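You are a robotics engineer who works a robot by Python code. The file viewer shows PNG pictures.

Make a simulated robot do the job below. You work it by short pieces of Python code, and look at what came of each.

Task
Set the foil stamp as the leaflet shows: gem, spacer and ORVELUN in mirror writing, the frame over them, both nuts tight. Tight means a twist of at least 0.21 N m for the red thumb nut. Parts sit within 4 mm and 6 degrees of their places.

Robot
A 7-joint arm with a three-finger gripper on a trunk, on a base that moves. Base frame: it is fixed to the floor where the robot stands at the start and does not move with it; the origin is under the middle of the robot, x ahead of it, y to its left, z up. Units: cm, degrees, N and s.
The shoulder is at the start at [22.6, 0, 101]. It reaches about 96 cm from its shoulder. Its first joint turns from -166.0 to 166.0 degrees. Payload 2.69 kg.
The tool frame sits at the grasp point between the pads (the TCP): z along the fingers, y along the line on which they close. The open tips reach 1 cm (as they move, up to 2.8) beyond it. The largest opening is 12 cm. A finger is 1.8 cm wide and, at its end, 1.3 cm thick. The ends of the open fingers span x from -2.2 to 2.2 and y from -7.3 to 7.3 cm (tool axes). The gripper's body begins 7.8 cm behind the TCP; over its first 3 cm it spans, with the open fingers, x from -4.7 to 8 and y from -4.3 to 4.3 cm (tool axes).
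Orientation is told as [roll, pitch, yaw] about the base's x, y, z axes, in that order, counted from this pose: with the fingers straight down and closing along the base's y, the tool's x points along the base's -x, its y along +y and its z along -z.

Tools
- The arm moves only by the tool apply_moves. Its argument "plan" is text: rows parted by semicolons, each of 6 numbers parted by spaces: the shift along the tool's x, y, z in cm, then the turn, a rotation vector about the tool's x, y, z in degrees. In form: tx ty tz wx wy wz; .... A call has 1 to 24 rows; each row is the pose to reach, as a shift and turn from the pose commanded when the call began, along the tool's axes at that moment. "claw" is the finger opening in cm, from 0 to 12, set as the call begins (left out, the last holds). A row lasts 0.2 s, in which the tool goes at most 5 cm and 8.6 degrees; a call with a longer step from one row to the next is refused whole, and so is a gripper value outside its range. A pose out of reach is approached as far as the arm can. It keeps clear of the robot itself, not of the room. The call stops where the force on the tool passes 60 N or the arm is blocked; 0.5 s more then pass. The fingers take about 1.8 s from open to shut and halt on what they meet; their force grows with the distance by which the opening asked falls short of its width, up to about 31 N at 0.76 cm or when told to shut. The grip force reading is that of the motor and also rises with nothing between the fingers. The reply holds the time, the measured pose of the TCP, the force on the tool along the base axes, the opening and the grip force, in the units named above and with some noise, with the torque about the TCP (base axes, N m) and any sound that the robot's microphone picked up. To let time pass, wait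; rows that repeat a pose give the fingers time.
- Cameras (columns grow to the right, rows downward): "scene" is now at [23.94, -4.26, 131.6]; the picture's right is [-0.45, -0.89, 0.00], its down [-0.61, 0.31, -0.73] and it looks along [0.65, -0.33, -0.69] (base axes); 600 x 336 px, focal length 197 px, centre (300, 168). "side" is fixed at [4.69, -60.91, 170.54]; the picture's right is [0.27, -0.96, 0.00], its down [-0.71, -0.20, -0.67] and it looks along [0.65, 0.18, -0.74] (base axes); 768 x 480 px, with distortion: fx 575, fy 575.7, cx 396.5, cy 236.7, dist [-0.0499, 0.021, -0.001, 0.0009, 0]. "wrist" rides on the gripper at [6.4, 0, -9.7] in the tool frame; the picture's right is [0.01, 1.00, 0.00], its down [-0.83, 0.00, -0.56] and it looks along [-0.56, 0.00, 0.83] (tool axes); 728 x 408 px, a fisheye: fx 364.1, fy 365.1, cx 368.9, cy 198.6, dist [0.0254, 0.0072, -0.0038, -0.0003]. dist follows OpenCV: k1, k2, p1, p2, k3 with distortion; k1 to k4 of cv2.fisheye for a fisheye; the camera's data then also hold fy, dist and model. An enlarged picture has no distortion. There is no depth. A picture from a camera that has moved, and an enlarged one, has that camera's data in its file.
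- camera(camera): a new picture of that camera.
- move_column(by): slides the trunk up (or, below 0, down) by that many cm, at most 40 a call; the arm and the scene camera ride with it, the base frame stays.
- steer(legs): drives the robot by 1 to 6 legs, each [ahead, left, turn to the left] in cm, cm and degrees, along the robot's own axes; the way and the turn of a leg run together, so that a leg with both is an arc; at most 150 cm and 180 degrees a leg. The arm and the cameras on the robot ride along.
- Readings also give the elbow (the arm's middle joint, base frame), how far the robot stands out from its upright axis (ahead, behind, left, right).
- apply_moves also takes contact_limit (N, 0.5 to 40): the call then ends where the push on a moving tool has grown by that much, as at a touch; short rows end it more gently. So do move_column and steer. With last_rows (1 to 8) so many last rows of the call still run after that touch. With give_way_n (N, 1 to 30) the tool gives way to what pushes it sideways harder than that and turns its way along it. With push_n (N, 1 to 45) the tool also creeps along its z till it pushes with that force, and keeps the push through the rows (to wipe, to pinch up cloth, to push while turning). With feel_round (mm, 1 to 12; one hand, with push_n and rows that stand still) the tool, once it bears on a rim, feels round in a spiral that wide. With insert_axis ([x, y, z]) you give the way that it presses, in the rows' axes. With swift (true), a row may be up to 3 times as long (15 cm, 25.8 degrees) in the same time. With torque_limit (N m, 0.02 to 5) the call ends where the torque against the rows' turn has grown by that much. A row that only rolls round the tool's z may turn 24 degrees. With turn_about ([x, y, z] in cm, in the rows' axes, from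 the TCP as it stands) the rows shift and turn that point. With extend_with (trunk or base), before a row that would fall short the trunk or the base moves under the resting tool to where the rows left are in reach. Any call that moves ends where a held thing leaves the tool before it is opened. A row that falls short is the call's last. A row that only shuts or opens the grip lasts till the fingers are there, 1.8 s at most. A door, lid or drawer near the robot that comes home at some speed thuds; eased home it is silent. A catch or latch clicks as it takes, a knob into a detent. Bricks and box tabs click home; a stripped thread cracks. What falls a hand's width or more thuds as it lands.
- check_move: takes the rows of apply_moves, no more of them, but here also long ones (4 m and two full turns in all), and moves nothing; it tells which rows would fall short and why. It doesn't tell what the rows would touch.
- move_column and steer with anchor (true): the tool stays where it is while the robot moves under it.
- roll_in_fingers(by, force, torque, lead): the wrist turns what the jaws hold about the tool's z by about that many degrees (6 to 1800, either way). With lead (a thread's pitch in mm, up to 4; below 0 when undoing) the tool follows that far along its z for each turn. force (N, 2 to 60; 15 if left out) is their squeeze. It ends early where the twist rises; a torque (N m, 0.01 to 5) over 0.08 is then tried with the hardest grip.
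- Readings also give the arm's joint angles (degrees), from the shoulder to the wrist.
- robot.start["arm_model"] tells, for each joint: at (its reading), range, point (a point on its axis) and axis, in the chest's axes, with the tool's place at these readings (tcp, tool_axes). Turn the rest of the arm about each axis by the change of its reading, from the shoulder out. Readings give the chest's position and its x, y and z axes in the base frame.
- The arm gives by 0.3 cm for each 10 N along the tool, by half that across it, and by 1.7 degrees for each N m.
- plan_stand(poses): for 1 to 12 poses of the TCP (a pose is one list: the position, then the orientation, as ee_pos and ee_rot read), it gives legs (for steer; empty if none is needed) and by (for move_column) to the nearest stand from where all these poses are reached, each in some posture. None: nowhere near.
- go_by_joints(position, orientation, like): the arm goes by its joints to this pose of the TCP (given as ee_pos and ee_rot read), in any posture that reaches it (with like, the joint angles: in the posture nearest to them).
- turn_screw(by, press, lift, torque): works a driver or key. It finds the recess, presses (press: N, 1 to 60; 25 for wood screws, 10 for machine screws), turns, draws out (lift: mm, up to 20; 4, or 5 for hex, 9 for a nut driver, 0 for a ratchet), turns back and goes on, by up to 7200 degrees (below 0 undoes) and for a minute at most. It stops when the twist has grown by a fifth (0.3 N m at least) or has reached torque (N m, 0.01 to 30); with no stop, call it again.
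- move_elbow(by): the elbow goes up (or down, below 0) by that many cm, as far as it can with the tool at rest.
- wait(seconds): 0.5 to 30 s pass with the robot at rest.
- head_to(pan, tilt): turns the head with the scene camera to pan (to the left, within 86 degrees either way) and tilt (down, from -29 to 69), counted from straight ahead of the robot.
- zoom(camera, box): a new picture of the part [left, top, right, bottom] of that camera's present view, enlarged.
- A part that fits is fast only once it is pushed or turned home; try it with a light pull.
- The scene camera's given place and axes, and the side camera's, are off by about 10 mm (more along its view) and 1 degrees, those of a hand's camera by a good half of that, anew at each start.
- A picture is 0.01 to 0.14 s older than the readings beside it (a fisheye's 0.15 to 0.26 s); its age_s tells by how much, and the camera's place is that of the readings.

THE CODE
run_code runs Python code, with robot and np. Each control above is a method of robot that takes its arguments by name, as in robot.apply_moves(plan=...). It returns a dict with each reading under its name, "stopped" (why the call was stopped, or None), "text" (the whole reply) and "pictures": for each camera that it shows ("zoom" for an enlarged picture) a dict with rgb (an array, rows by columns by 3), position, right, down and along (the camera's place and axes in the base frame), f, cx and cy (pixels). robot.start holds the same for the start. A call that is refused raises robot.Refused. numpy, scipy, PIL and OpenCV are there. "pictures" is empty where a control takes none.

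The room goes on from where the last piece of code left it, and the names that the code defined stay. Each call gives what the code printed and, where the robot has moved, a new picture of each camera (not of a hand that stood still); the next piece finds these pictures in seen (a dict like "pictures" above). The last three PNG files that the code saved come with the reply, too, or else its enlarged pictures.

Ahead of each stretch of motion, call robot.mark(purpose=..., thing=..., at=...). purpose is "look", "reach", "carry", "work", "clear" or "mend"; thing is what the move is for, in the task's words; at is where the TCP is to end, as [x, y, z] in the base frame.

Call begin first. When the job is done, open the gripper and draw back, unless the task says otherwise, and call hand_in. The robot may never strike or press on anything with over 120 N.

Request:
begin()

```text
The code runs in /workdir/runs/start0.
t: 0.0
ee_pos: [21.71, -36.02, 107.73]
ee_rot: [0.1, 0.0, 0.1]
contact_force: [-0.2, -0.7, -0.1]
moment: [-0.03, -0.02, 0.02]
finger_gap: 12.0
finger_force: 0.0
joint angles: [25.7, 117.4, 58.6, 109.8, 52.1, 106.2, 31.0]
elbow: [49.33, -16.18, 119.16]
trunk travel left (down, up): [-58.7, 2.6]
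robot x, y, heading: [0.19, 0.1, -0.0]
stands out: [56.4, 30.6, 30.6, 44.3]
chest position: [12.57, 0.14, 100.98]
chest axes: [[1.0, 0.0, 0.0], [0.0, 1.0, 0.0], [0.0, 0.0, 1.0]]
head pan, tilt: [-27.1, 43.2]
at 0 s; pictures: scene, wrist, side
```

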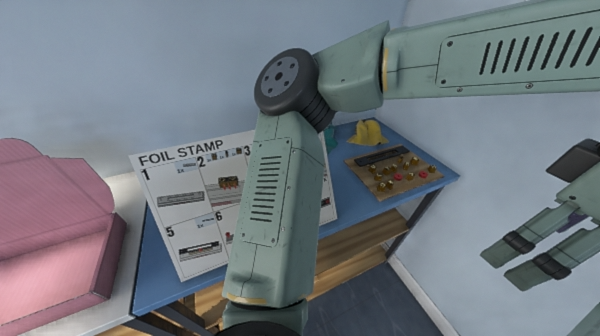

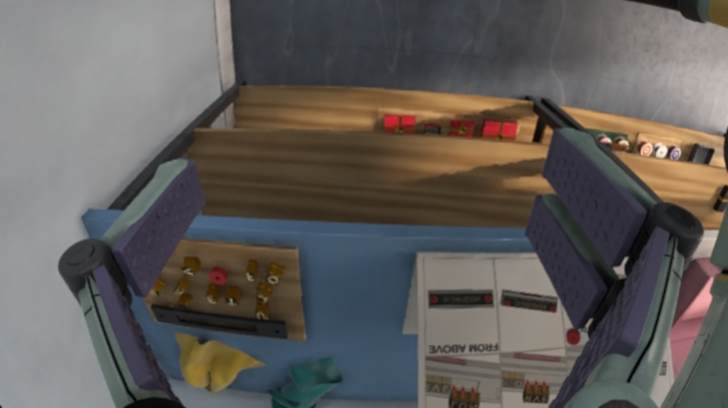

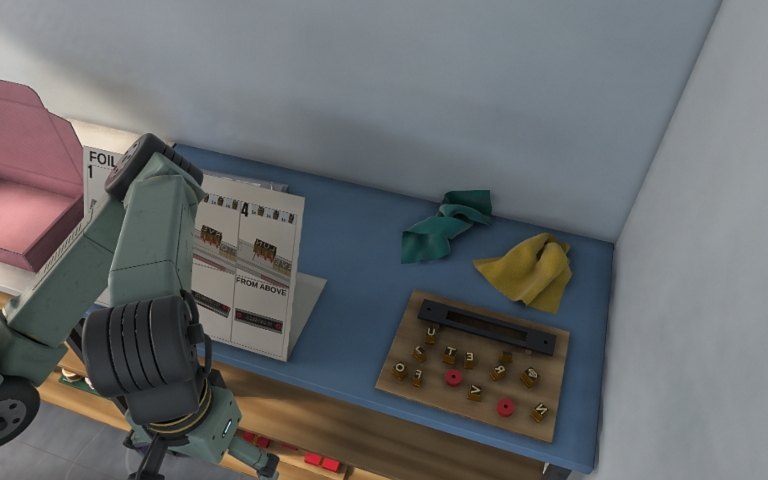

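```python
from PIL import Image
import cv2, json
def sv(p,name):
    Image.fromarray(p['rgb']).save(name)
def Z(cam,box,name):
    r=robot.zoom(camera=cam,box=box); p=r['pictures']['zoom']; sv(p,name); return p
z1=Z('side',[370,280,580,450],'a.png')
z2=Z('side',[160,170,330,370],'b.png')
z3=Z('scene',[120,120,350,290],'c.png')
print(z1['rgb'].shape, {k:v for k,v in z1.items() if k!='rgb'})
print(robot.start['arm_model'])
print(robot.start.keys())
for k,p in robot.start['pictures'].items(): print(k,{a:v for a,v in p.items() if a!='rgb'})
```

```text
(480, 768, 3) {'position': array([  4.69, -60.91, 170.54]), 'right': array([ 0.269 , -0.9631,  0.    ]), 'down': array([-0.7118, -0.1988, -0.6736]), 'along': array([ 0.6488,  0.1812, -0.7391]), 'f': 1602.4, 'cx': 162.9, 'cy': -120.7, 'age_s': 0.123}
{'at': [25.69, 117.44, 58.58, 109.8, 52.09, 106.19, 31.01], 'range': [[-164.0, 164.0], [-66.0, 124.0], [-147.0, 147.0], [2.0, 147.0], [-164.0, 164.0], [-115.0, 115.0], [-172.0, 172.0]], 'point': [[10.0, 0.0, 10.0], [10.0, 0.0, 0.0], [18.64, -4.16, 4.98], [36.72, -16.2, 18.22], [29.2, -23.97, 23.52], [9.06, -36.09, 30.36], [9.06, -36.1, 23.36]], 'axis': [[0.0, 0.0, -1.0], [-0.4336, -0.9011, 0.0], [0.7998, -0.3848, 0.4607], [0.1283, -0.6403, -0.7574], [-0.8227, -0.4951, 0.2793], [0.5157, -0.8568, 0.0003], [-0.0002, -0.0005, -1.0]], 'slides': [False, False, False, False, False, False, False], 'tcp': [9.05, -36.11, 6.82], 'tool_axes': [[-1.0, -0.0005, 0.0002], [-0.0005, 1.0, -0.0005], [-0.0002, -0.0005, -1.0]]}
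dict_keys(['stopped', 'text', 't', 'ee_pos', 'ee_rot', 'contact_force', 'moment', 'finger_gap', 'finger_force', 'joint angles', 'elbow', 'trunk travel left (down, up)', 'robot x, y, heading', 'stands out', 'chest position', 'chest axes', 'head pan, tilt', 'pictures', 'arm_model'])
scene {'position': array([ 23.94,  -4.26, 131.6 ]), 'right': array([-0.4548, -0.8906,  0.    ]), 'down': array([-0.6102,  0.3116, -0.7284]), 'along': array([ 0.6488, -0.3313, -0.6851]), 'f': 197.1, 'cx': 300.0, 'cy': 168.0, 'age_s': 0.111}
wrist {'position': array([ 15.16, -36.22, 117.5 ]), 'right': array([-5.8e-03,  1.0e+00, -1.0e-04]), 'down': array([0.8306, 0.005 , 0.5569]), 'along': array([ 0.5569,  0.0031, -0.8306]), 'f': 364.1, 'cx': 368.9, 'cy': 198.6, 'fy': 365.1, 'dist': array([ 0.0254,  0.0072, -0.0038, -0.0003]), 'model': 'fisheye', 'age_s': 0.244}
side {'position': array([  4.69, -60.91, 170.54]), 'right': array([ 0.269 , -0.9631,  0.    ]), 'down': array([-0.7118, -0.1988, -0.6736]), 'along': array([ 0.6488,  0.1812, -0.7391]), 'f': 575.0, 'cx': 396.5, 'cy': 236.7, 'fy': 575.7, 'dist': array([-0.0499,  0.021 , -0.001 ,  0.0009,  0.    ]), 'model': 'radial', 'age_s': 0.123}
at 0 s; pictures: a.png, b.png, c.png
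```

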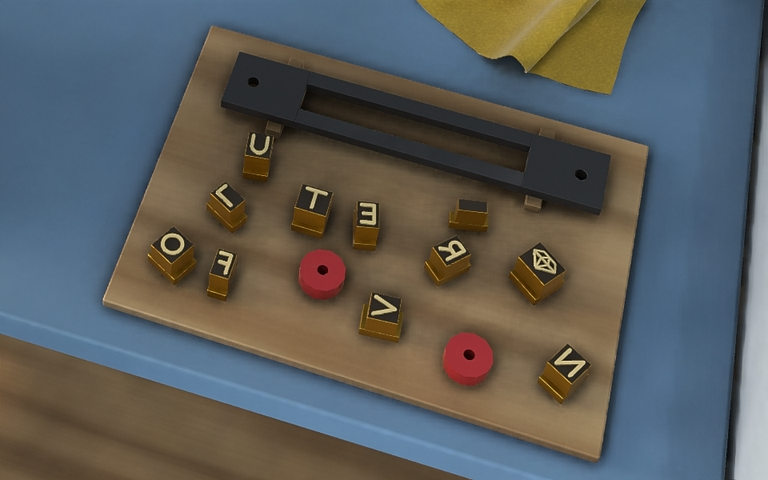

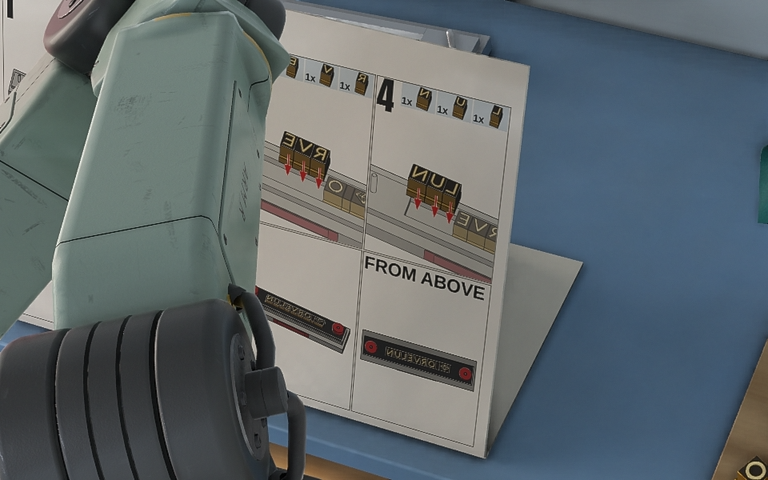

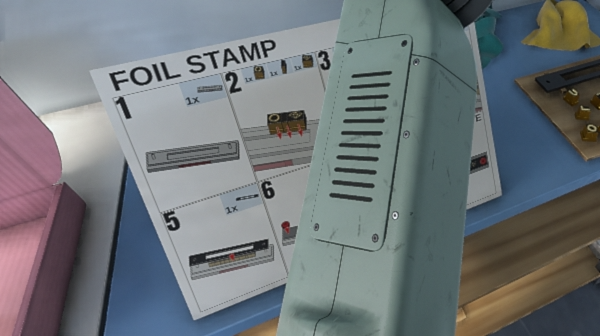

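```python
z1=Z('side',[170,140,330,240],'a.png')
z2=Z('wrist',[400,240,620,408],'b.png')
z3=Z('wrist',[360,90,728,200],'c.png')
```

```text
at 0 s; pictures: a.png, b.png, c.png
```

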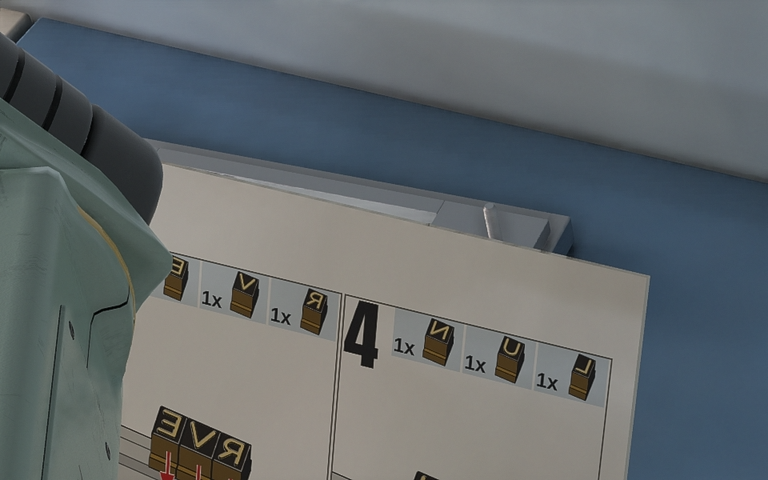

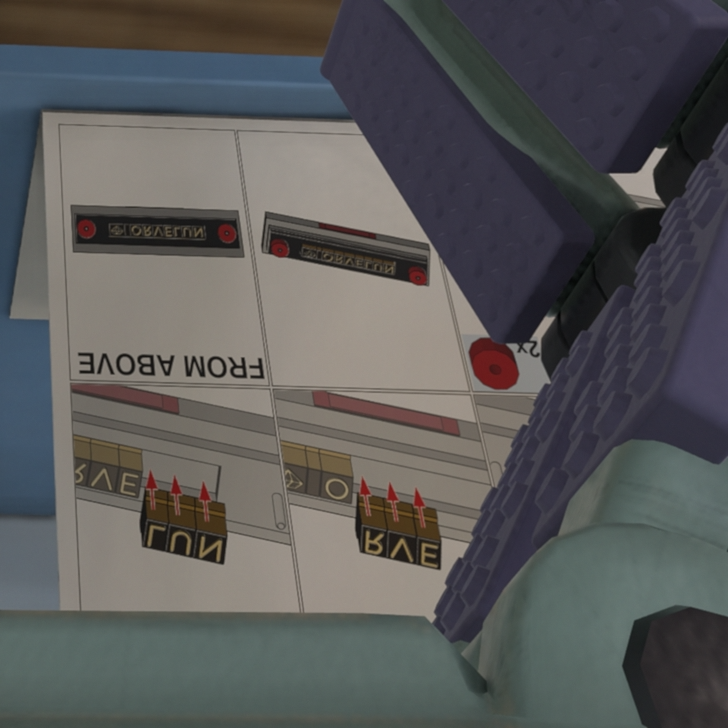

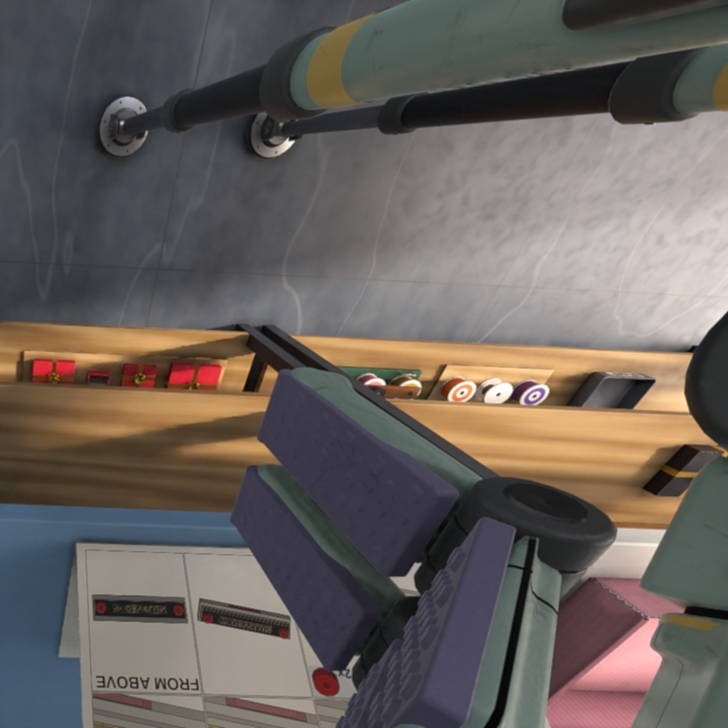

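```python
z1=Z('scene',[135,150,235,215],'a.png')
z2=Z('scene',[190,140,270,205],'b.png')
z3=Z('scene',[155,205,255,275],'c.png')
```

```text
at 0 s; pictures: a.png, b.png, c.png
```

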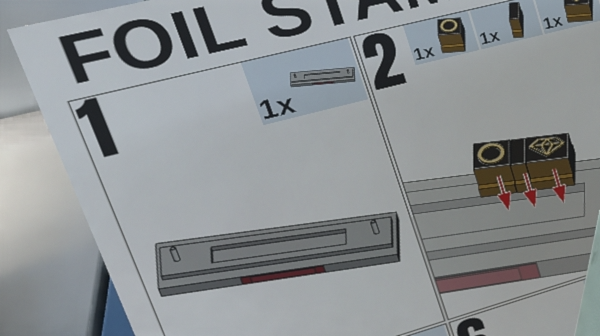

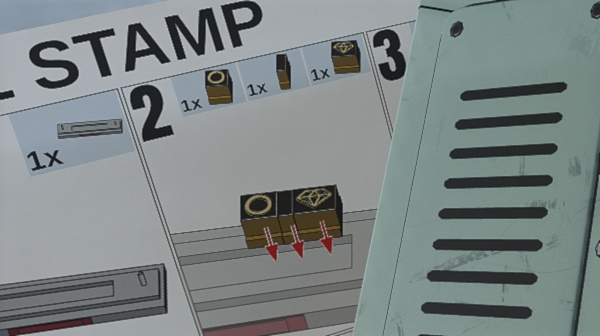

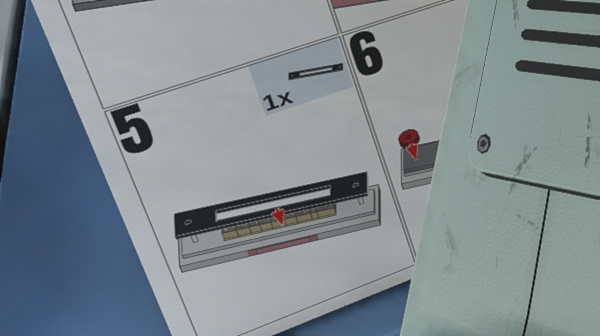

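```python
def ray(p,u,v):
    f=p['f']; fy=p.get('fy',f)
    K=np.array([[f,0,p['cx']],[0,fy,p['cy']],[0,0,1.]])
    m=p.get('model')
    pt=np.array([[[u,v]]],float)
    if m=='fisheye': x,y=cv2.fisheye.undistortPoints(pt,K,np.array(p['dist'],float).reshape(4,1))[0,0]
    elif m=='radial': x,y=cv2.undistortPoints(pt,K,np.array(p['dist'],float))[0,0]
    else: x,y=(u-p['cx'])/f,(v-p['cy'])/fy
    d=x*np.array(p['right'])+y*np.array(p['down'])+np.array(p['along'])
    return np.array(p['position'],float),d/np.linalg.norm(d)
def onz(p,u,v,z):
    o,d=ray(p,u,v); return o+d*(z-o[2])/d[2]
def tri(obs):
    A=np.zeros((3,3));b=np.zeros(3);R=[ray(*o) for o in obs]
    for o,d in R:
        M=np.eye(3)-np.outer(d,d);A+=M;b+=M@o
    X=np.linalg.solve(A,b)
    return X,[round(float(np.linalg.norm(np.cross(X-o,d))),2) for o,d in R]
def proj(p,X):
    X=np.atleast_2d(np.array(X,float))-np.array(p['position'])
    c=np.stack([X@np.array(p['right']),X@np.array(p['down']),X@np.array(p['along'])],1)
    f=p['f']; fy=p.get('fy',f)
    K=np.array([[f,0,p['cx']],[0,fy,p['cy']],[0,0,1.]])
    m=p.get('model')
    if m=='fisheye': return cv2.fisheye.projectPoints(c[:,None,:],np.zeros(3),np.zeros(3),K,np.array(p['dist'],float))[0][:,0]
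    if m=='radial': return cv2.projectPoints(c,np.zeros(3),np.zeros(3),K,np.array(p['dist'],float))[0][:,0]
    return np.stack([c[:,0]/c[:,2]*f+p['cx'],c[:,1]/c[:,2]*fy+p['cy']],1)
np.set_printoptions(precision=2,suppress=True)
P=robot.start['pictures']; S,C,W=P['side'],P['scene'],P['wrist']
print('board FL',tri([(S,375,387),(C,380,201),(W,298,249)]))
print('board BL',tri([(S,414,290),(C,344,161),(W,306,340)]))
print('board FR',tri([(S,552,442),(C,444,177)]))
print('table FR',tri([(S,594,470),(C,460,176),(W,83,217)]))
print('leaf BR',tri([(S,287,361),(C,338,218),(W,417,253)]))
print('leaf TL',tri([(S,83,147),(C,128,155)]))
for n,uv in dict(leafbase=(327,280),tableBR=(614,243),tableBL=(178,144),holder=(288,185)).items(): print(n,[onz(S,*uv,z) for z in (70,72,75)])
z1=Z('scene',[330,125,460,215],'a.png')
z2=Z('wrist',[130,220,320,360],'b.png')
z3=Z('side',[230,300,290,345],'c.png')
```

```text
board FL (array([ 47.73, -45.09,  81.08]), [1.03, 1.08, 0.52])
board BL (array([ 69.15, -46.48,  81.16]), [1.21, 1.28, 0.45])
board FR (array([ 46.22, -74.9 ,  79.81]), [1.37, 1.37])
table FR (array([ 43.94, -81.82,  79.49]), [0.99, 1.45, 0.57])
leaf BR (array([ 48.27, -29.03,  81.4 ]), [0.99, 0.81, 0.53])
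leaf TL (array([ 64.31,  11.7 , 108.38]), [0.46, 0.46])
leafbase [array([ 76.31, -24.91,  70.  ]), array([ 74.88, -25.63,  72.  ]), array([ 72.74, -26.7 ,  75.  ])]
tableBR [array([104.77, -86.15,  70.  ]), array([102.78, -85.65,  72.  ]), array([ 99.79, -84.9 ,  75.  ])]
tableBL [array([110.23,  32.1 ,  70.  ]), array([108.13,  30.25,  72.  ]), array([104.98,  27.48,  75.  ])]
holder [array([102.78,  -4.41,  70.  ]), array([100.83,  -5.54,  72.  ]), array([97.9 , -7.22, 75.  ])]
at 0 s; pictures: a.png, b.png, c.png
```

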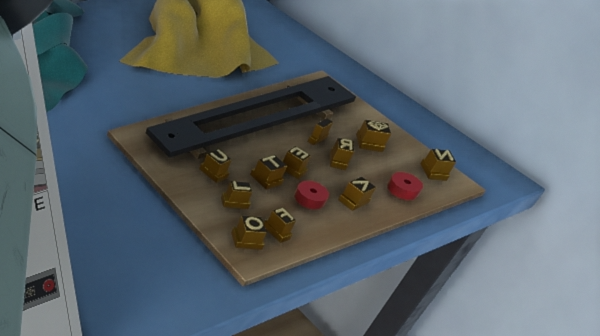

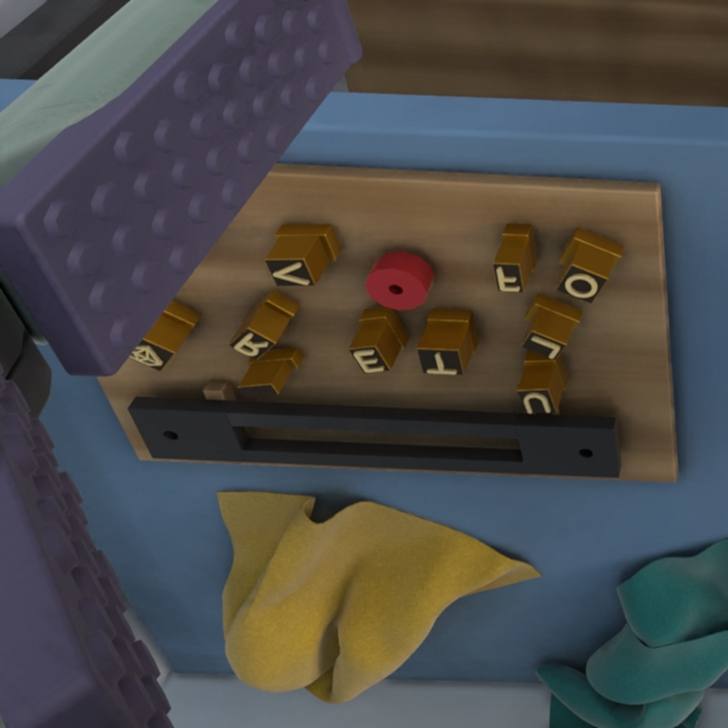

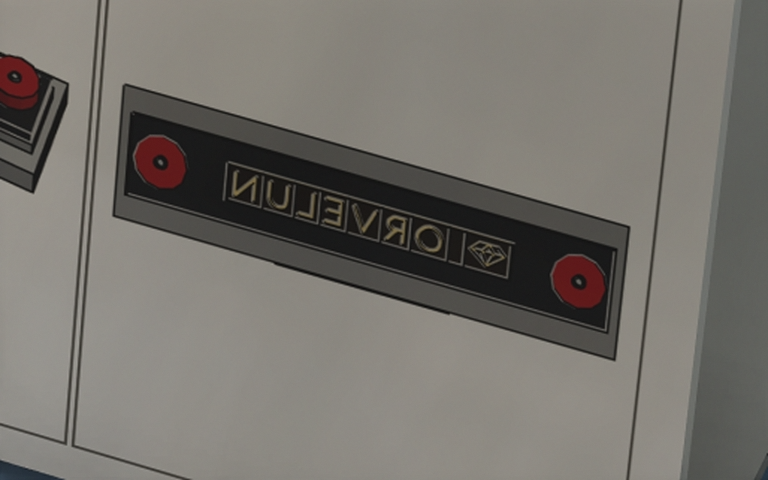

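```python
from scipy.spatial.transform import Rotation as Rot
from scipy.optimize import least_squares
AM=robot.start['arm_model']
def fk(q,chest):
    R=np.eye(3);t=np.zeros(3);pts=[]
    for i in range(7):
        p=np.array(AM['point'][i]);a=np.array(AM['axis'][i]);a=a/np.linalg.norm(a)
        pts.append(R@p+t+chest)
        Ri=Rot.from_rotvec(a*np.radians(q[i]-AM['at'][i])).as_matrix()
        t=R@(p-Ri@p)+t; R=R@Ri
    return R@np.array(AM['tcp'])+t+chest, R@np.array(AM['tool_axes']).T, np.array(pts)
R0=np.diag([-1.,1,-1])
def Rm(rpy): return Rot.from_euler('xyz',rpy,degrees=True).as_matrix()@R0
print(fk([0,90,0,0,0,0,0],np.zeros(3)))
for n,uv in dict(leafbase=(327,280),tableBR=(614,243),tableBL=(178,144),tableFR=(594,470),tf=(215,357),leafBR=(287,361)).items(): print(n,onz(S,*uv,79.7))
print('leafTR',onz(S,305,197,108.3),'TL',onz(S,83,147,108.3))
r=robot.check_move(plan='-30 -15 10 0 0 30')
print(r)
print(robot.plan_stand(poses=[[89,14,85,0,0,-90],[88,-8,85,0,0,-90],[50,-72,83,0,0,0],[52,-47,83,0,0,0]]))
```

```text
(array([105.53,  -0.  ,  -0.01]), array([[ 0., -0.,  1.],
       [-0.,  1.,  0.],
       [-1., -0.,  0.]]), array([[10.  ,  0.  , 10.  ],
       [10.  ,  0.  ,  0.  ],
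       [20.81, -0.  ,  0.  ],
       [46.  , -0.  ,  3.53],
       [57.51, -0.  , -0.  ],
       [81.99,  0.  , -0.  ],
       [88.99, -0.  , -0.01]]))
leafbase [ 69.4  -28.38  79.7 ]
tableBR [ 95.11 -83.72  79.7 ]
tableBL [100.04  23.13  79.7 ]
tableFR [ 44.92 -81.96  79.7 ]
tf [ 47.29 -14.94  79.7 ]
leafBR [ 50.13 -27.83  79.7 ]
leafTR [ 63.56 -29.6  108.3 ] TL [ 64.9   12.46 108.3 ]
{'stopped': None, 'text': 'every row is in reach', 'every row is in reach': '', 'pictures': {}}
{'stopped': None, 'text': 'legs: [[15.0, -15.0, 0.0]]\nby: 0.0', 'legs': [[15.0, -15.0, 0.0]], 'by': 0.0, 'pictures': {}}
at 0 s; pictures: scene, wrist, side
```

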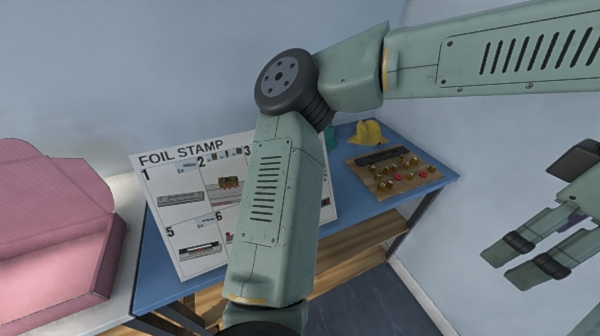

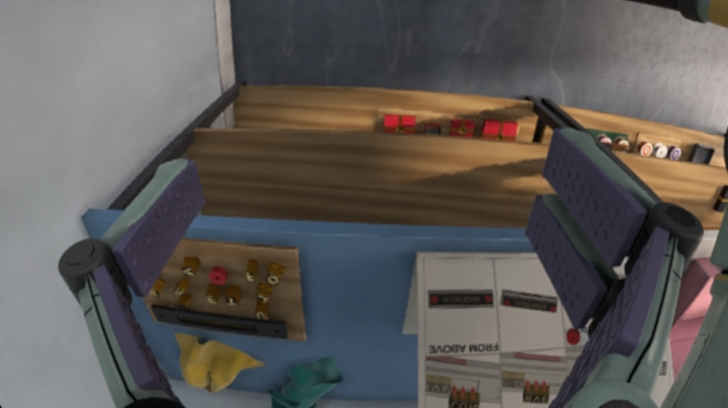

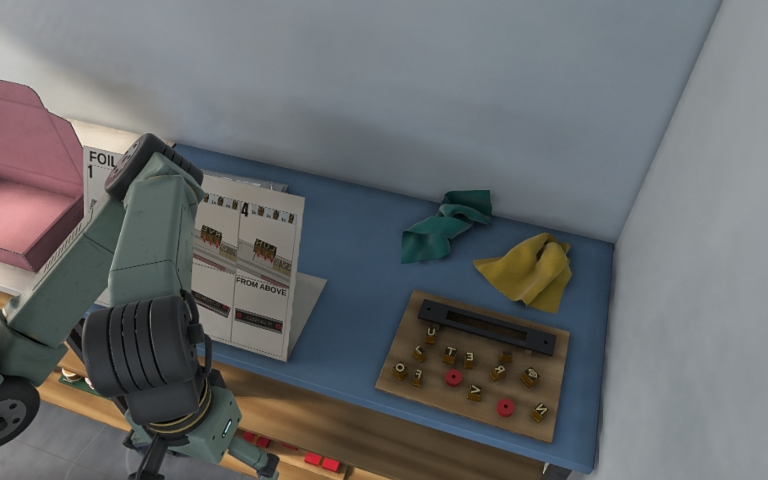

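```python
LIM=np.array(AM['range'])
LF=np.array([[49.5,-28.5,80.3],[63.6,-29.6,108.5],[64.9,12.5,108.5],[51,13.7,80.3]])
uu,vv=np.meshgrid(np.linspace(0,1,33),np.linspace(0,1,43))
LP=(LF[0]+(LF[1]-LF[0])*uu[...,None]+(LF[3]-LF[0])*vv[...,None]).reshape(-1,3)
def segd(a,b,P):
    t=np.clip((P-a)@(b-a)/((b-a)@(b-a)),0,1); return np.linalg.norm(P-a-t[:,None]*(b-a),axis=1).min()
def clear(q,chest):
    t,R,p=fk(q,chest)
    return np.array([segd(p[1],p[3],LP)-5.5,np.linalg.norm(LP-p[3],axis=1).min()-7,segd(p[4],p[5],LP)-5,segd(p[5],t-R[:,2]*8,LP)-8])
def ikstep(q,chest,pos,R,n=12):
    q=np.array(q,float)
    for it in range(n):
        t,Rc,_=fk(q,chest)
        e=np.r_[pos-t,Rot.from_matrix(R@Rc.T).as_rotvec()*30]
        if np.linalg.norm(e)<1e-2:break
        J=np.zeros((6,7))
        for i in range(7):
            d=q.copy();d[i]+=.01;t2,R2,_=fk(d,chest)
            J[:,i]=np.r_[t2-t,Rot.from_matrix(R2@Rc.T).as_rotvec()*30]/.01
        act=np.ones(7,bool)
        for k in range(3):
            dq=np.zeros(7);Ja=J[:,act];dq[act]=Ja.T@np.linalg.solve(Ja@Ja.T+1e-4*np.eye(6),e)
            bad=((q+dq>LIM[:,1])|(q+dq<LIM[:,0]))&act
            if not bad.any():break
            act&=~bad
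        q=np.clip(q+dq,LIM[:,0],LIM[:,1])
    return q,np.linalg.norm(e)
def sim(q,chest,wps,show=True):
    t,R,_=fk(q,chest); cur=np.r_[t,Rot.from_matrix(R@R0).as_euler('xyz',degrees=True)[2]]
    for w in wps:
        w=np.array(w,float);n=int(max(np.linalg.norm(w[:3]-cur[:3])/3,abs(w[3]-cur[3])/10))+1;mc=np.ones(4)*99
        for s in np.linspace(0,1,n+1)[1:]:
            c=cur+(w-cur)*s;q,e=ikstep(q,chest,c[:3],Rm([0,0,c[3]]));mc=np.minimum(mc,clear(q,chest))
        cur=w
        if show:print(w,'q',q.round(0),'e%.2f'%e,'elb',fk(q,chest)[2][3].round(0),'clr',mc.round(1))
    return q
for bx,by in [(12,-15),(12,-22),(13,-10)]:
    print(bx,by)
    sim(AM['at'],np.array([12.57+bx,by,103]),[[57,-68,95,-40],[57,-68,84,-40],[57,-68,92,-40],[82,-44,92,-90],[88,-3,90,-90],[88,-3,85,-90],[89,14,85,-90],[88,-3,92,90],[82,-44,92,90],[52,-48,90,40],[52,-48,83,40]])
```

```text
12 -15
[ 57. -68.  95. -40.] q [ 27.  97.  75.  80.  85. 106. 111.] e0.00 elb [ 65. -34. 108.] clr [-3.3 -3.  10.3 26.7]
[ 57. -68.  84. -40.] q [ 25.  89.  82.  85.  92.  98. 110.] e0.00 elb [ 66. -33. 103.] clr [-4.7 -2.2 10.9 30.8]
[ 57. -68.  92. -40.] q [ 26.  95.  77.  82.  87. 104. 111.] e0.00 elb [ 65. -34. 107.] clr [-4.3 -2.1 10.9 30.8]
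[ 82. -44.  92. -90.] q [-12.  92.  73. 100.  89. 107. 170.] e8.91 elb [ 70. -11. 105.] clr [-5.4 -2.9  4.2 11.1]
[ 88.  -3.  90. -90.] q [-55.  92.  75. 122.  89. 107. 170.] e25.05 elb [ 58.  13. 105.] clr [-5.3 -6.7 -4.4  2.4]
[ 88.  -3.  85. -90.] q [-56.  92.  75. 124.  89. 107. 170.] e25.51 elb [ 58.  13. 105.] clr [-0.4 -1.9 -4.5  1.8]
[ 89.  14.  85. -90.] q [-68.  92.  75. 122.  89. 107. 170.] e35.10 elb [ 51.  17. 105.] clr [ 0.7 -0.8 -4.8  1.7]
[88. -3. 92. 90.] q [-59. 106.  87.  89.  75.  93.  59.] e0.00 elb [ 56.  13. 113.] clr [ 3.   1.5 -4.9  4. ]
[ 82. -44.  92.  90.] q [-14. 109.  92.  87.  71.  89.  17.] e0.00 elb [ 68. -10. 115.] clr [-1.  -0.8  1.6 12.3]
[ 52. -48.  90.  40.] q [ -5. 111.  82. 126.  69.  84.  18.] e0.00 elb [ 68. -16. 116.] clr [-0.8  0.6  2.1  8.7]
[ 52. -48.  83.  40.] q [ -3. 106.  92. 129.  78.  78.  15.] e0.00 elb [ 69. -17. 113.] clr [-2.5 -0.1 -2.4 11.3]
12 -22
[ 57. -68.  95. -40.] q [ 17.  94.  71.  96.  84. 109. 106.] e0.00 elb [ 68. -36. 107.] clr [-2.   0.4 12.6 29.5]
[ 57. -68.  84. -40.] q [ 15.  86.  80. 101.  93. 101. 105.] e0.00 elb [ 68. -34. 101.] clr [-3.6  0.9 12.3 30.8]
[ 57. -68.  92. -40.] q [ 16.  92.  73.  98.  86. 107. 105.] e0.00 elb [ 68. -35. 105.] clr [-3.3  1.  12.3 30.8]
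[ 82. -44.  92. -90.] q [-21.  88.  70. 107.  89. 111. 171.] e9.53 elb [ 69. -12. 103.] clr [-5.3  0.1  4.7 11.8]
[ 88.  -3.  90. -90.] q [-60.  88.  71. 123.  89. 111. 171.] e28.61 elb [ 55.   8. 103.] clr [-5.2 -6.7 -4.8  2. ]
[ 88.  -3.  85. -90.] q [-61.  88.  71. 124.  89. 111. 171.] e29.15 elb [ 55.   8. 103.] clr [ 0.7 -0.8 -4.9  1.7]
[ 89.  14.  85. -90.] q [-66.  88.  71. 115.  89. 111. 171.] e39.61 elb [ 52.   9. 103.] clr [ 1.8  0.3 -4.8  1.2]
[88. -3. 92. 90.] q [-63. 100.  83.  84.  80.  98.  67.] e0.00 elb [ 54.   8. 110.] clr [ 3.2  1.7 -4.9  2.1]
[ 82. -44.  92.  90.] q [-24. 105.  85.  95.  75.  93.  18.] e0.00 elb [ 68. -11. 112.] clr [-2.6 -3.5 -1.1 12.3]
[ 52. -48.  90.  40.] q [-16. 105.  76. 137.  69.  88.  17.] e0.00 elb [ 69. -16. 113.] clr [-2.5 -2.   0.5  8.7]
[ 52. -48.  83.  40.] q [-14. 101.  87. 140.  81.  83.  15.] e0.00 elb [ 70. -17. 110.] clr [-4.9 -1.2 -3.8 11.3]
13 -10
[ 57. -68.  95. -40.] q [ 36.  99.  78.  68.  86. 105. 115.] e0.00 elb [ 62. -33. 109.] clr [-3.4 -4.4  8.6 24. ]
[ 57. -68.  84. -40.] q [ 33.  90.  83.  73.  92.  96. 114.] e0.00 elb [ 64. -33. 104.] clr [-4.6 -3.5 10.2 30.8]
[ 57. -68.  92. -40.] q [ 35.  96.  79.  70.  88. 102. 115.] e0.00 elb [ 63. -33. 108.] clr [-4.1 -3.5 10.2 30.8]
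[ 82. -44.  92. -90.] q [ -6.  94.  75.  95.  89. 105. 169.] e8.40 elb [ 72.  -9. 106.] clr [-5.4 -4.9  3.9 10.7]
[ 88.  -3.  90. -90.] q [-52.  94.  76. 123.  89. 105. 169.] e22.48 elb [ 60.  16. 106.] clr [-5.4 -6.6 -2.8  2.6]
[ 88.  -3.  85. -90.] q [-52.  94.  76. 125.  89. 105. 169.] e22.95 elb [ 60.  16. 106.] clr [-0.8 -2.2 -3.2  1.9]
[ 89.  14.  85. -90.] q [-66.  94.  76. 125.  89. 105. 169.] e32.10 elb [ 54.  21. 106.] clr [ 0.8 -0.6 -4.7  1.6]
[88. -3. 92. 90.] q [-53.  90.  71.  94.  89. 109.  49.] e0.01 elb [ 60.  17. 104.] clr [-1.1 -2.4 -4.1  3.9]
[ 82. -44.  92.  90.] q [ -5.  95.  76.  82.  87. 104.  12.] e0.00 elb [ 72. -11. 107.] clr [-5.4 -6.4  1.2 12.3]
[ 52. -48.  90.  40.] q [  8.  92.  75. 119.  81. 102.  12.] e0.00 elb [ 71. -18. 105.] clr [-5.4  0.5 -2.9  8.7]
[ 52. -48.  83.  40.] q [  7.  87.  83. 121.  89.  98.  12.] e0.00 elb [ 71. -18. 102.] clr [-5.1  1.1 -2.5 11.3]
at 0 s; pictures: none, as the robot has not moved
```

```python
print('leg foot',tri([(W,241,86),(C,386,258)]))
def ik_post(q0,chest,pos,yaw,q3):
    R=Rm([0,0,yaw])
    def f(x):
        q=np.r_[x[:2],q3,x[2:]];t,Rc,_=fk(q,chest)
        return np.r_[pos-t,Rot.from_matrix(R@Rc.T).as_rotvec()*30]
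    s=least_squares(f,np.r_[q0[:2],q0[3:]]);x=s.x
    return np.r_[x[:2],q3,x[2:]],s.cost
for bx,by in [(12,-16),(8,-16),(12,-24)]:
    chest=np.array([12.57+bx,by,103.5]);print(bx,by)
    for pos in ([88,-8,85],[88.5,3,84],[89,14,85],[57,-68,83],[52,-48,83],[82,-40,90]):
        out=[]
        for q3 in (-60,-40,0,40,50,60,70):
            az=np.degrees(np.arctan2(pos[1]-by,pos[0]-22.6-bx))
            q,c=ik_post(np.array([-az-q3/2,120,q3,80,q3,60,50.]),chest,np.array(pos),90,q3)
            out.append('%d: q2 %.0f z %.0f c %.1f'%(q3,q[1],fk(q,chest)[2][3][2],clear(q,chest)[:3].min()))
        print(pos,' | '.join(out))
def rect(p,z,x0,x1,y0,y1,s=30):
    # top view: picture up = +x, picture right = -y
    xs=np.arange(x1,x0,-1/s);ys=np.arange(y1,y0,-1/s)
    X,Y=np.meshgrid(xs,ys,indexing='ij')
    uv=proj(p,np.stack([X.ravel(),Y.ravel(),np.full(X.size,z)],1)).astype(np.float32).reshape(*X.shape,2)
    return cv2.remap(p['rgb'],uv[...,0],uv[...,1],cv2.INTER_CUBIC)
zs=robot.zoom(camera='side',box=[380,290,565,435])['pictures']['zoom']
Image.fromarray(rect(zs,82.5,44,72,-78,-42,30)).save('a.png')
```

```text
leg foot (array([ 46.56, -78.25,   2.36]), [0.94, 0.94])
12 -16
[88, -8, 85] -60: q2 69 z 92 c -5.3 | -40: q2 225 z 127 c 9.1 | 0: q2 48 z 82 c -5.1 | 40: q2 57 z 86 c -5.4 | 50: q2 62 z 89 c -5.0 | 60: q2 69 z 92 c -5.1 | 70: q2 77 z 97 c -6.5
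[88.5, 3, 84] -60: q2 70 z 93 c -5.3 | -40: q2 59 z 87 c -5.4 | 0: q2 51 z 84 c -5.2 | 40: q2 59 z 87 c -5.0 | 50: q2 64 z 90 c -5.1 | 60: q2 70 z 93 c -6.2 | 70: q2 77 z 97 c -3.5
[89, 14, 85] -60: q2 75 z 96 c -4.9 | -40: q2 66 z 91 c -5.2 | 0: q2 59 z 88 c -5.2 | 40: q2 66 z 91 c -5.8 | 50: q2 70 z 93 c -5.9 | 60: q2 75 z 96 c -3.5 | 70: q2 82 z 99 c -1.0
[57, -68, 83] -60: q2 68 z 92 c 18.0 | -40: q2 57 z 86 c 14.3 | 0: q2 49 z 83 c 6.2 | 40: q2 230 z 125 c 18.6 | 50: q2 235 z 123 c 18.6 | 60: q2 68 z 92 c -3.7 | 70: q2 76 z 96 c -4.4
[52, -48, 83] -60: q2 215 z 132 c 10.7 | -40: q2 -49 z 78 c 13.3 | 0: q2 30 z 74 c 1.8 | 40: q2 205 z 135 c 15.9 | 50: q2 209 z 134 c 15.9 | 60: q2 215 z 132 c 15.9 | 70: q2 63 z 88 c -5.0
[82, -40, 90] -60: q2 76 z 96 c 8.6 | -40: q2 218 z 130 c 11.3 | 0: q2 54 z 85 c -5.2 | 40: q2 218 z 130 c 11.8 | 50: q2 68 z 92 c -4.9 | 60: q2 76 z 96 c -5.0 | 70: q2 85 z 101 c -5.1
8 -16
[88, -8, 85] -60: q2 72 z 94 c -5.1 | -40: q2 61 z 88 c -5.3 | 0: q2 53 z 85 c -5.2 | 40: q2 61 z 88 c -5.1 | 50: q2 66 z 91 c -5.2 | 60: q2 72 z 94 c -6.4 | 70: q2 79 z 98 c -4.8
[88.5, 3, 84] -60: q2 73 z 95 c -4.9 | -40: q2 63 z 90 c -5.0 | 0: q2 56 z 86 c -5.0 | 40: q2 63 z 90 c -5.4 | 50: q2 68 z 92 c -6.4 | 60: q2 73 z 95 c -4.4 | 70: q2 80 z 98 c -2.1
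[89, 14, 85] -60: q2 79 z 98 c -5.0 | -40: q2 71 z 94 c -5.3 | 0: q2 64 z 91 c -5.2 | 40: q2 71 z 94 c -5.8 | 50: q2 74 z 96 c -4.0 | 60: q2 79 z 98 c -2.2 | 70: q2 84 z 101 c -1.6
[57, -68, 83] -60: q2 70 z 93 c 20.5 | -40: q2 59 z 87 c 16.8 | 0: q2 51 z 84 c 8.2 | 40: q2 232 z 123 c 22.2 | 50: q2 237 z 121 c 22.2 | 60: q2 70 z 93 c -2.4 | 70: q2 77 z 96 c -3.4
[52, -48, 83] -60: q2 218 z 131 c 10.5 | -40: q2 -152 z 134 c 13.6 | 0: q2 31 z 75 c 3.5 | 40: q2 208 z 134 c 15.9 | 50: q2 212 z 133 c 15.9 | 60: q2 218 z 131 c 15.9 | 70: q2 64 z 89 c -5.1
[82, -40, 90] -60: q2 78 z 98 c 9.8 | -40: q2 224 z 128 c 10.1 | 0: q2 57 z 87 c -5.3 | 40: q2 66 z 91 c -5.1 | 50: q2 71 z 94 c -5.2 | 60: q2 78 z 97 c -5.0 | 70: q2 86 z 102 c -5.2
12 -24
[88, -8, 85] -60: q2 70 z 93 c -4.1 | -40: q2 58 z 87 c -5.1 | 0: q2 50 z 83 c -5.1 | 40: q2 58 z 87 c -5.2 | 50: q2 64 z 89 c -5.4 | 60: q2 70 z 93 c -6.6 | 70: q2 78 z 97 c -4.1
[88.5, 3, 84] -60: q2 73 z 94 c -4.9 | -40: q2 62 z 89 c -4.9 | 0: q2 55 z 86 c -5.1 | 40: q2 62 z 89 c -5.0 | 50: q2 67 z 91 c -6.5 | 60: q2 73 z 94 c -4.4 | 70: q2 79 z 98 c -1.8
[89, 14, 85] -60: q2 80 z 99 c -5.2 | -40: q2 72 z 95 c -5.3 | 0: q2 66 z 92 c -5.2 | 40: q2 72 z 95 c -6.3 | 50: q2 75 z 97 c -4.8 | 60: q2 80 z 99 c -2.9 | 70: q2 84 z 101 c -2.1
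[57, -68, 83] -60: q2 62 z 88 c 18.0 | -40: q2 221 z 129 c 14.5 | 0: q2 41 z 79 c 8.7 | 40: q2 221 z 129 c 18.4 | 50: q2 226 z 127 c 18.4 | 60: q2 232 z 124 c 18.4 | 70: q2 71 z 93 c -2.4
[52, -48, 83] -60: q2 204 z 136 c 13.4 | -40: q2 -163 z 137 c 15.1 | 0: q2 25 z 72 c 4.0 | 40: q2 197 z 137 c 15.9 | 50: q2 199 z 137 c 15.9 | 60: q2 204 z 136 c 15.9 | 70: q2 212 z 133 c 15.9
[82, -40, 90] -60: q2 74 z 95 c 10.9 | -40: q2 214 z 132 c 11.6 | 0: q2 51 z 83 c -3.8 | 40: q2 214 z 132 c 13.3 | 50: q2 66 z 91 c -4.9 | 60: q2 74 z 95 c -4.9 | 70: q2 84 z 101 c -5.4
at 0 s; pictures: a.png
```

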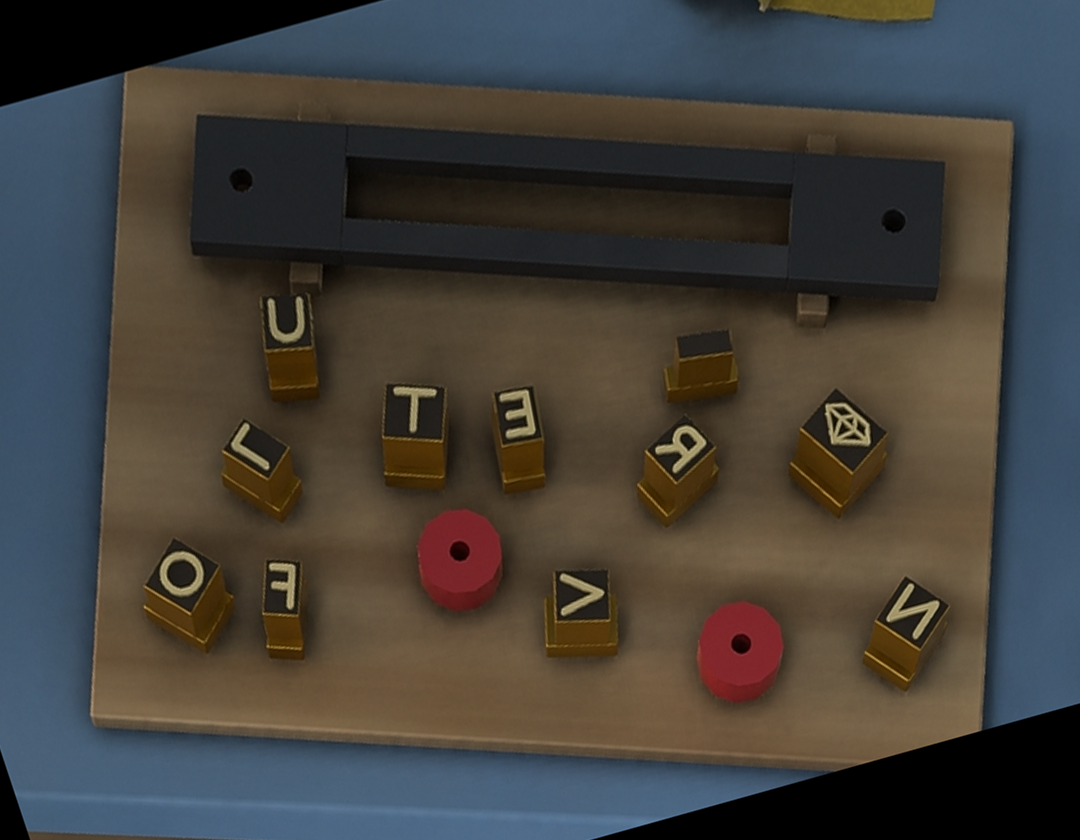

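```python
def ik_q2(q0,chest,pos,yaw,q2):
    R=Rm([0,0,yaw])
    def f(x):
        q=np.r_[x[:1],q2,x[1:]];t,Rc,_=fk(q,chest)
        return np.r_[pos-t,Rot.from_matrix(R@Rc.T).as_rotvec()*30]
    x=np.r_[q0[:1],q0[2:]]
    for it in range(60):
        e=f(x)
        if np.linalg.norm(e)<1e-3:break
        J=np.stack([(f(x+np.eye(6)[i]*.01)-e)/.01 for i in range(6)],1)
        d=-np.linalg.solve(J.T@J+1e-5*np.eye(6),J.T@e); x=x+d*min(1,8/np.abs(d).max())
    return np.r_[x[:1],q2,x[1:]],np.linalg.norm(e)
for bx,by in [(12,-16),(8,-16),(12,-24),(12,-10)]:
    chest=np.array([12.57+bx,by,103.5]);print(bx,by)
    for pos in ([88,-8,85],[88.5,3,84],[89,14,85],[57,-68,83],[52,-48,83],[82,-40,90]):
        out=[]
        for sg in (1,-1):
          for q2 in (122,116,108):
            az=np.degrees(np.arctan2(pos[1]-by,pos[0]-22.6-bx))
            q,c=ik_q2(np.array([-az-25*sg,120,45*sg,80,45*sg,110,az+20-sg*20]),chest,np.array(pos),90,q2)
            out.append('%d: q3 %.0f z %.0f c %.1f%s'%(q2,q[2],fk(q,chest)[2][3][2],clear(q,chest)[:3].min(),'!' if c>.01 else ''))
        print(pos,' | '.join(out))
```

```text
12 -16
[88, -8, 85] 122: q3 116 z 121 c 5.5 | 116: q3 108 z 118 c 3.5 | 108: q3 100 z 114 c 0.8 | 122: q3 -116 z 121 c 5.8 | 116: q3 -108 z 118 c 3.2 | 108: q3 -100 z 114 c 0.3
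[88.5, 3, 84] 122: q3 123 z 121 c 4.4 | 116: q3 114 z 118 c 2.3 | 108: q3 104 z 114 c -0.8 | 122: q3 -123 z 121 c 4.5 | 116: q3 -114 z 118 c 2.0 | 108: q3 -104 z 114 c -1.6
[89, 14, 85] 122: q3 134 z 120 c 4.6 | 116: q3 121 z 118 c 2.5 | 108: q3 108 z 114 c 0.3 | 122: q3 -134 z 120 c 4.1 | 116: q3 -121 z 118 c 1.5 | 108: q3 -108 z 114 c -2.0
[57, -68, 83] 122: q3 124 z 121 c 7.0 | 116: q3 115 z 118 c 3.5 | 108: q3 105 z 114 c -0.4 | 122: q3 -124 z 121 c 18.6 | 116: q3 -115 z 118 c 18.6 | 108: q3 -105 z 114 c 18.6
[52, -48, 83] 122: q3 100 z 122 c 3.3 | 116: q3 97 z 119 c 1.2 | 108: q3 93 z 114 c -1.6 | 122: q3 -100 z 122 c 15.9 | 116: q3 -97 z 119 c 15.9 | 108: q3 -93 z 114 c 15.9
[82, -40, 90] 122: q3 106 z 122 c 5.5 | 116: q3 100 z 119 c 2.9 | 108: q3 92 z 115 c -0.9 | 122: q3 -106 z 122 c 11.9 | 116: q3 -100 z 119 c 11.8 | 108: q3 -92 z 115 c 11.7
8 -16
[88, -8, 85] 122: q3 123 z 121 c 5.1 | 116: q3 113 z 118 c 3.1 | 108: q3 103 z 114 c 0.2 | 122: q3 -123 z 121 c 6.0 | 116: q3 -113 z 118 c 2.9 | 108: q3 -103 z 114 c -0.8
[88.5, 3, 84] 122: q3 132 z 121 c 4.3 | 116: q3 120 z 118 c 2.1 | 108: q3 108 z 114 c -0.9 | 122: q3 -132 z 121 c 5.2 | 116: q3 -120 z 118 c 2.2 | 108: q3 -108 z 114 c -1.8
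[89, 14, 85] 122: q3 154 z 120 c 4.9 | 116: q3 132 z 117 c 2.4 | 108: q3 114 z 113 c -0.6 | 122: q3 -154 z 120 c 4.8 | 116: q3 -132 z 117 c 1.7 | 108: q3 -114 z 113 c -2.1
[57, -68, 83] 122: q3 127 z 121 c 8.2 | 116: q3 117 z 118 c 4.3 | 108: q3 106 z 114 c -0.4 | 122: q3 -127 z 121 c 22.2 | 116: q3 -117 z 118 c 22.2 | 108: q3 -106 z 114 c 22.2
[52, -48, 83] 122: q3 102 z 122 c 3.8 | 116: q3 98 z 119 c 1.7 | 108: q3 94 z 114 c -1.2 | 122: q3 -102 z 122 c 15.9 | 116: q3 -98 z 119 c 15.9 | 108: q3 -94 z 114 c 15.9
[82, -40, 90] 122: q3 112 z 121 c 6.2 | 116: q3 104 z 119 c 3.1 | 108: q3 95 z 114 c -1.2 | 122: q3 -112 z 121 c 11.2 | 116: q3 -104 z 119 c 11.2 | 108: q3 -95 z 114 c 11.1
12 -24
[88, -8, 85] 122: q3 119 z 121 c 4.9 | 116: q3 110 z 118 c 2.8 | 108: q3 101 z 114 c -0.3 | 122: q3 -119 z 121 c 4.9 | 116: q3 -110 z 118 c 2.9 | 108: q3 -101 z 114 c 1.1
[88.5, 3, 84] 122: q3 130 z 121 c 4.2 | 116: q3 119 z 118 c 2.0 | 108: q3 107 z 114 c -1.0 | 122: q3 -130 z 121 c 4.0 | 116: q3 -119 z 118 c 1.4 | 108: q3 -107 z 114 c -2.1
[89, 14, 85] 122: q3 163 z 120 c 5.5 | 116: q3 136 z 117 c 2.7 | 108: q3 115 z 113 c -0.7 | 122: q3 -163 z 120 c 4.3 | 116: q3 -136 z 117 c 1.5 | 108: q3 -115 z 113 c -2.2
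[57, -68, 83] 122: q3 113 z 121 c 6.0 | 116: q3 107 z 118 c 3.1 | 108: q3 100 z 114 c -0.5 | 122: q3 -113 z 121 c 18.4 | 116: q3 -107 z 118 c 18.4 | 108: q3 -100 z 114 c 18.4
[52, -48, 83] 122: q3 95 z 122 c 3.4 | 116: q3 93 z 119 c 1.3 | 108: q3 90 z 115 c -1.6 | 122: q3 -95 z 122 c 15.9 | 116: q3 -93 z 119 c 15.9 | 108: q3 -90 z 115 c 15.9
[82, -40, 90] 122: q3 102 z 122 c 6.5 | 116: q3 97 z 119 c 3.4 | 108: q3 90 z 115 c -0.8 | 122: q3 -102 z 122 c 14.0 | 116: q3 -97 z 119 c 14.1 | 108: q3 -90 z 115 c 14.1
12 -10
[88, -8, 85] 122: q3 115 z 121 c 6.2 | 116: q3 108 z 118 c 4.3 | 108: q3 99 z 114 c 0.9 | 122: q3 -115 z 121 c 6.2 | 116: q3 -108 z 118 c 3.2 | 108: q3 -99 z 114 c -0.6
[88.5, 3, 84] 122: q3 120 z 121 c 4.8 | 116: q3 112 z 118 c 2.7 | 108: q3 102 z 114 c 0.2 | 122: q3 -120 z 121 c 5.1 | 116: q3 -112 z 118 c 2.6 | 108: q3 -102 z 114 c -1.2
[89, 14, 85] 122: q3 126 z 121 c 5.1 | 116: q3 116 z 118 c 4.0 | 108: q3 104 z 114 c 3.0 | 122: q3 -126 z 121 c 4.3 | 116: q3 -116 z 118 c 1.8 | 108: q3 -104 z 114 c -1.8
[57, -68, 83] 122: q3 139 z 120 c 8.4 | 116: q3 125 z 117 c 4.2 | 108: q3 111 z 113 c -0.6 | 122: q3 -139 z 120 c 18.8 | 116: q3 -125 z 117 c 18.8 | 108: q3 -111 z 113 c 18.8
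[52, -48, 83] 122: q3 105 z 122 c 3.3 | 116: q3 101 z 119 c 1.2 | 108: q3 96 z 114 c -1.7 | 122: q3 -105 z 122 c 15.9 | 116: q3 -101 z 119 c 15.9 | 108: q3 -96 z 114 c 15.9
[82, -40, 90] 122: q3 111 z 122 c 5.0 | 116: q3 103 z 119 c 2.4 | 108: q3 94 z 114 c -1.2 | 122: q3 -111 z 122 c 9.9 | 116: q3 -103 z 119 c 9.8 | 108: q3 -94 z 114 c 9.5
at 0 s; pictures: none, as the robot has not moved
```

```python
LOG=[]
ST={'r':robot.start}
CMD={'p':np.array([21.65,-36.0,107.78]),'R':Rm([0,0,0])}
def rep(r):
    ST['r']=r;LOG.append({k:v for k,v in r.items() if k!='pictures'})
    q=r['joint angles'];ch=np.array(r['chest position'])
    print('t',r['t'],'stop',r['stopped'],'pos',r['ee_pos'],'rot',r['ee_rot'],'F',r['contact_force'],'M',r['moment'],'gap',r['finger_gap'],r['finger_force'])
    print('   q',q,'elb',r['elbow'],'chest',ch,'clr',clear(q,ch).round(1))
    return r
def rows_for(poses):
    p0,Rc=CMD['p'],CMD['R'];out=[]
    for p,R in poses:
        out.append(' '.join('%.4f'%v for v in np.r_[Rc.T@(p-p0),np.degrees(Rot.from_matrix(Rc.T@R).as_rotvec())]))
    return '; '.join(out)
def line(p1,R1,step=4.,rstep=8.,p0=None,Ra=None,n=None):
    p0=CMD['p'] if p0 is None else p0;Ra=CMD['R'] if Ra is None else Ra
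    p1=np.array(p1,float);w=Rot.from_matrix(R1@Ra.T).as_rotvec()
    if n is None:n=max(1,int(np.ceil(max(np.linalg.norm(p1-p0)/step,np.degrees(np.linalg.norm(w))/rstep))))
    return [(p0+(p1-p0)*s,Rot.from_rotvec(w*s).as_matrix()@Ra) for s in np.arange(1,n+1)/n]
def run(poses,**kw):
    r=robot.apply_moves(plan=rows_for(poses),**kw)
    if r['stopped']: CMD['p']=np.array(r['ee_pos']);CMD['R']=Rm(r['ee_rot'])
    else: CMD['p'],CMD['R']=poses[-1]
    return rep(r)
def go(p,yaw,step=4.,n=None,**kw):
    return run(line(p,Rm([0,0,yaw]),step=step,n=n),**kw)
sim(AM['at'],np.array([12.57,.14,101]),[[32,-44,103,30]])
robot.mark(purpose='reach',thing='gem',at=[57.7,-70.2,83])
r=go([32,-44,103],30,claw=4.0)
print(r['text'])
```

```text
[ 32. -44. 103.  30.] q [ 21. 115.  72. 100.  61. 102.  22.] e0.00 elb [ 51. -15. 117.] clr [10.2  8.7 16.3 24.9]
t 1.3 stop None pos [32.03, -44.01, 103.01] rot [0.3, 0.0, 30.3] F [0.2, 0.2, -0.6] M [0.02, 0.01, 0.04] gap 3.95 0.1
   q [21.4, 115.4, 71.9, 99.5, 61.0, 102.0, 21.6] elb [51.62, -14.9, 117.34] chest [ 12.57   0.14 100.98] clr [10.2  8.7 16.3 24.8]
t: 1.3
ee_pos: [32.03, -44.01, 103.01]
ee_rot: [0.3, 0.0, 30.3]
contact_force: [0.2, 0.2, -0.6]
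moment: [0.02, 0.01, 0.04]
finger_gap: 3.95
finger_force: 0.1
joint angles: [21.4, 115.4, 71.9, 99.5, 61.0, 102.0, 21.6]
elbow: [51.62, -14.9, 117.34]
joints allow a turn about the tool's z of: [150.0, -190.0]
trunk travel left (down, up): [-58.7, 2.6]
robot x, y, heading: [0.19, 0.1, -0.0]
stands out: [58.8, 30.6, 30.6, 49.6]
chest position: [12.57, 0.14, 100.98]
chest axes: [[1.0, 0.0, 0.0001], [0.0, 1.0, 0.0], [-0.0001, 0.0, 1.0]]
head pan, tilt: [-27.1, 43.2]
at 1 s; pictures: scene, wrist, side
```

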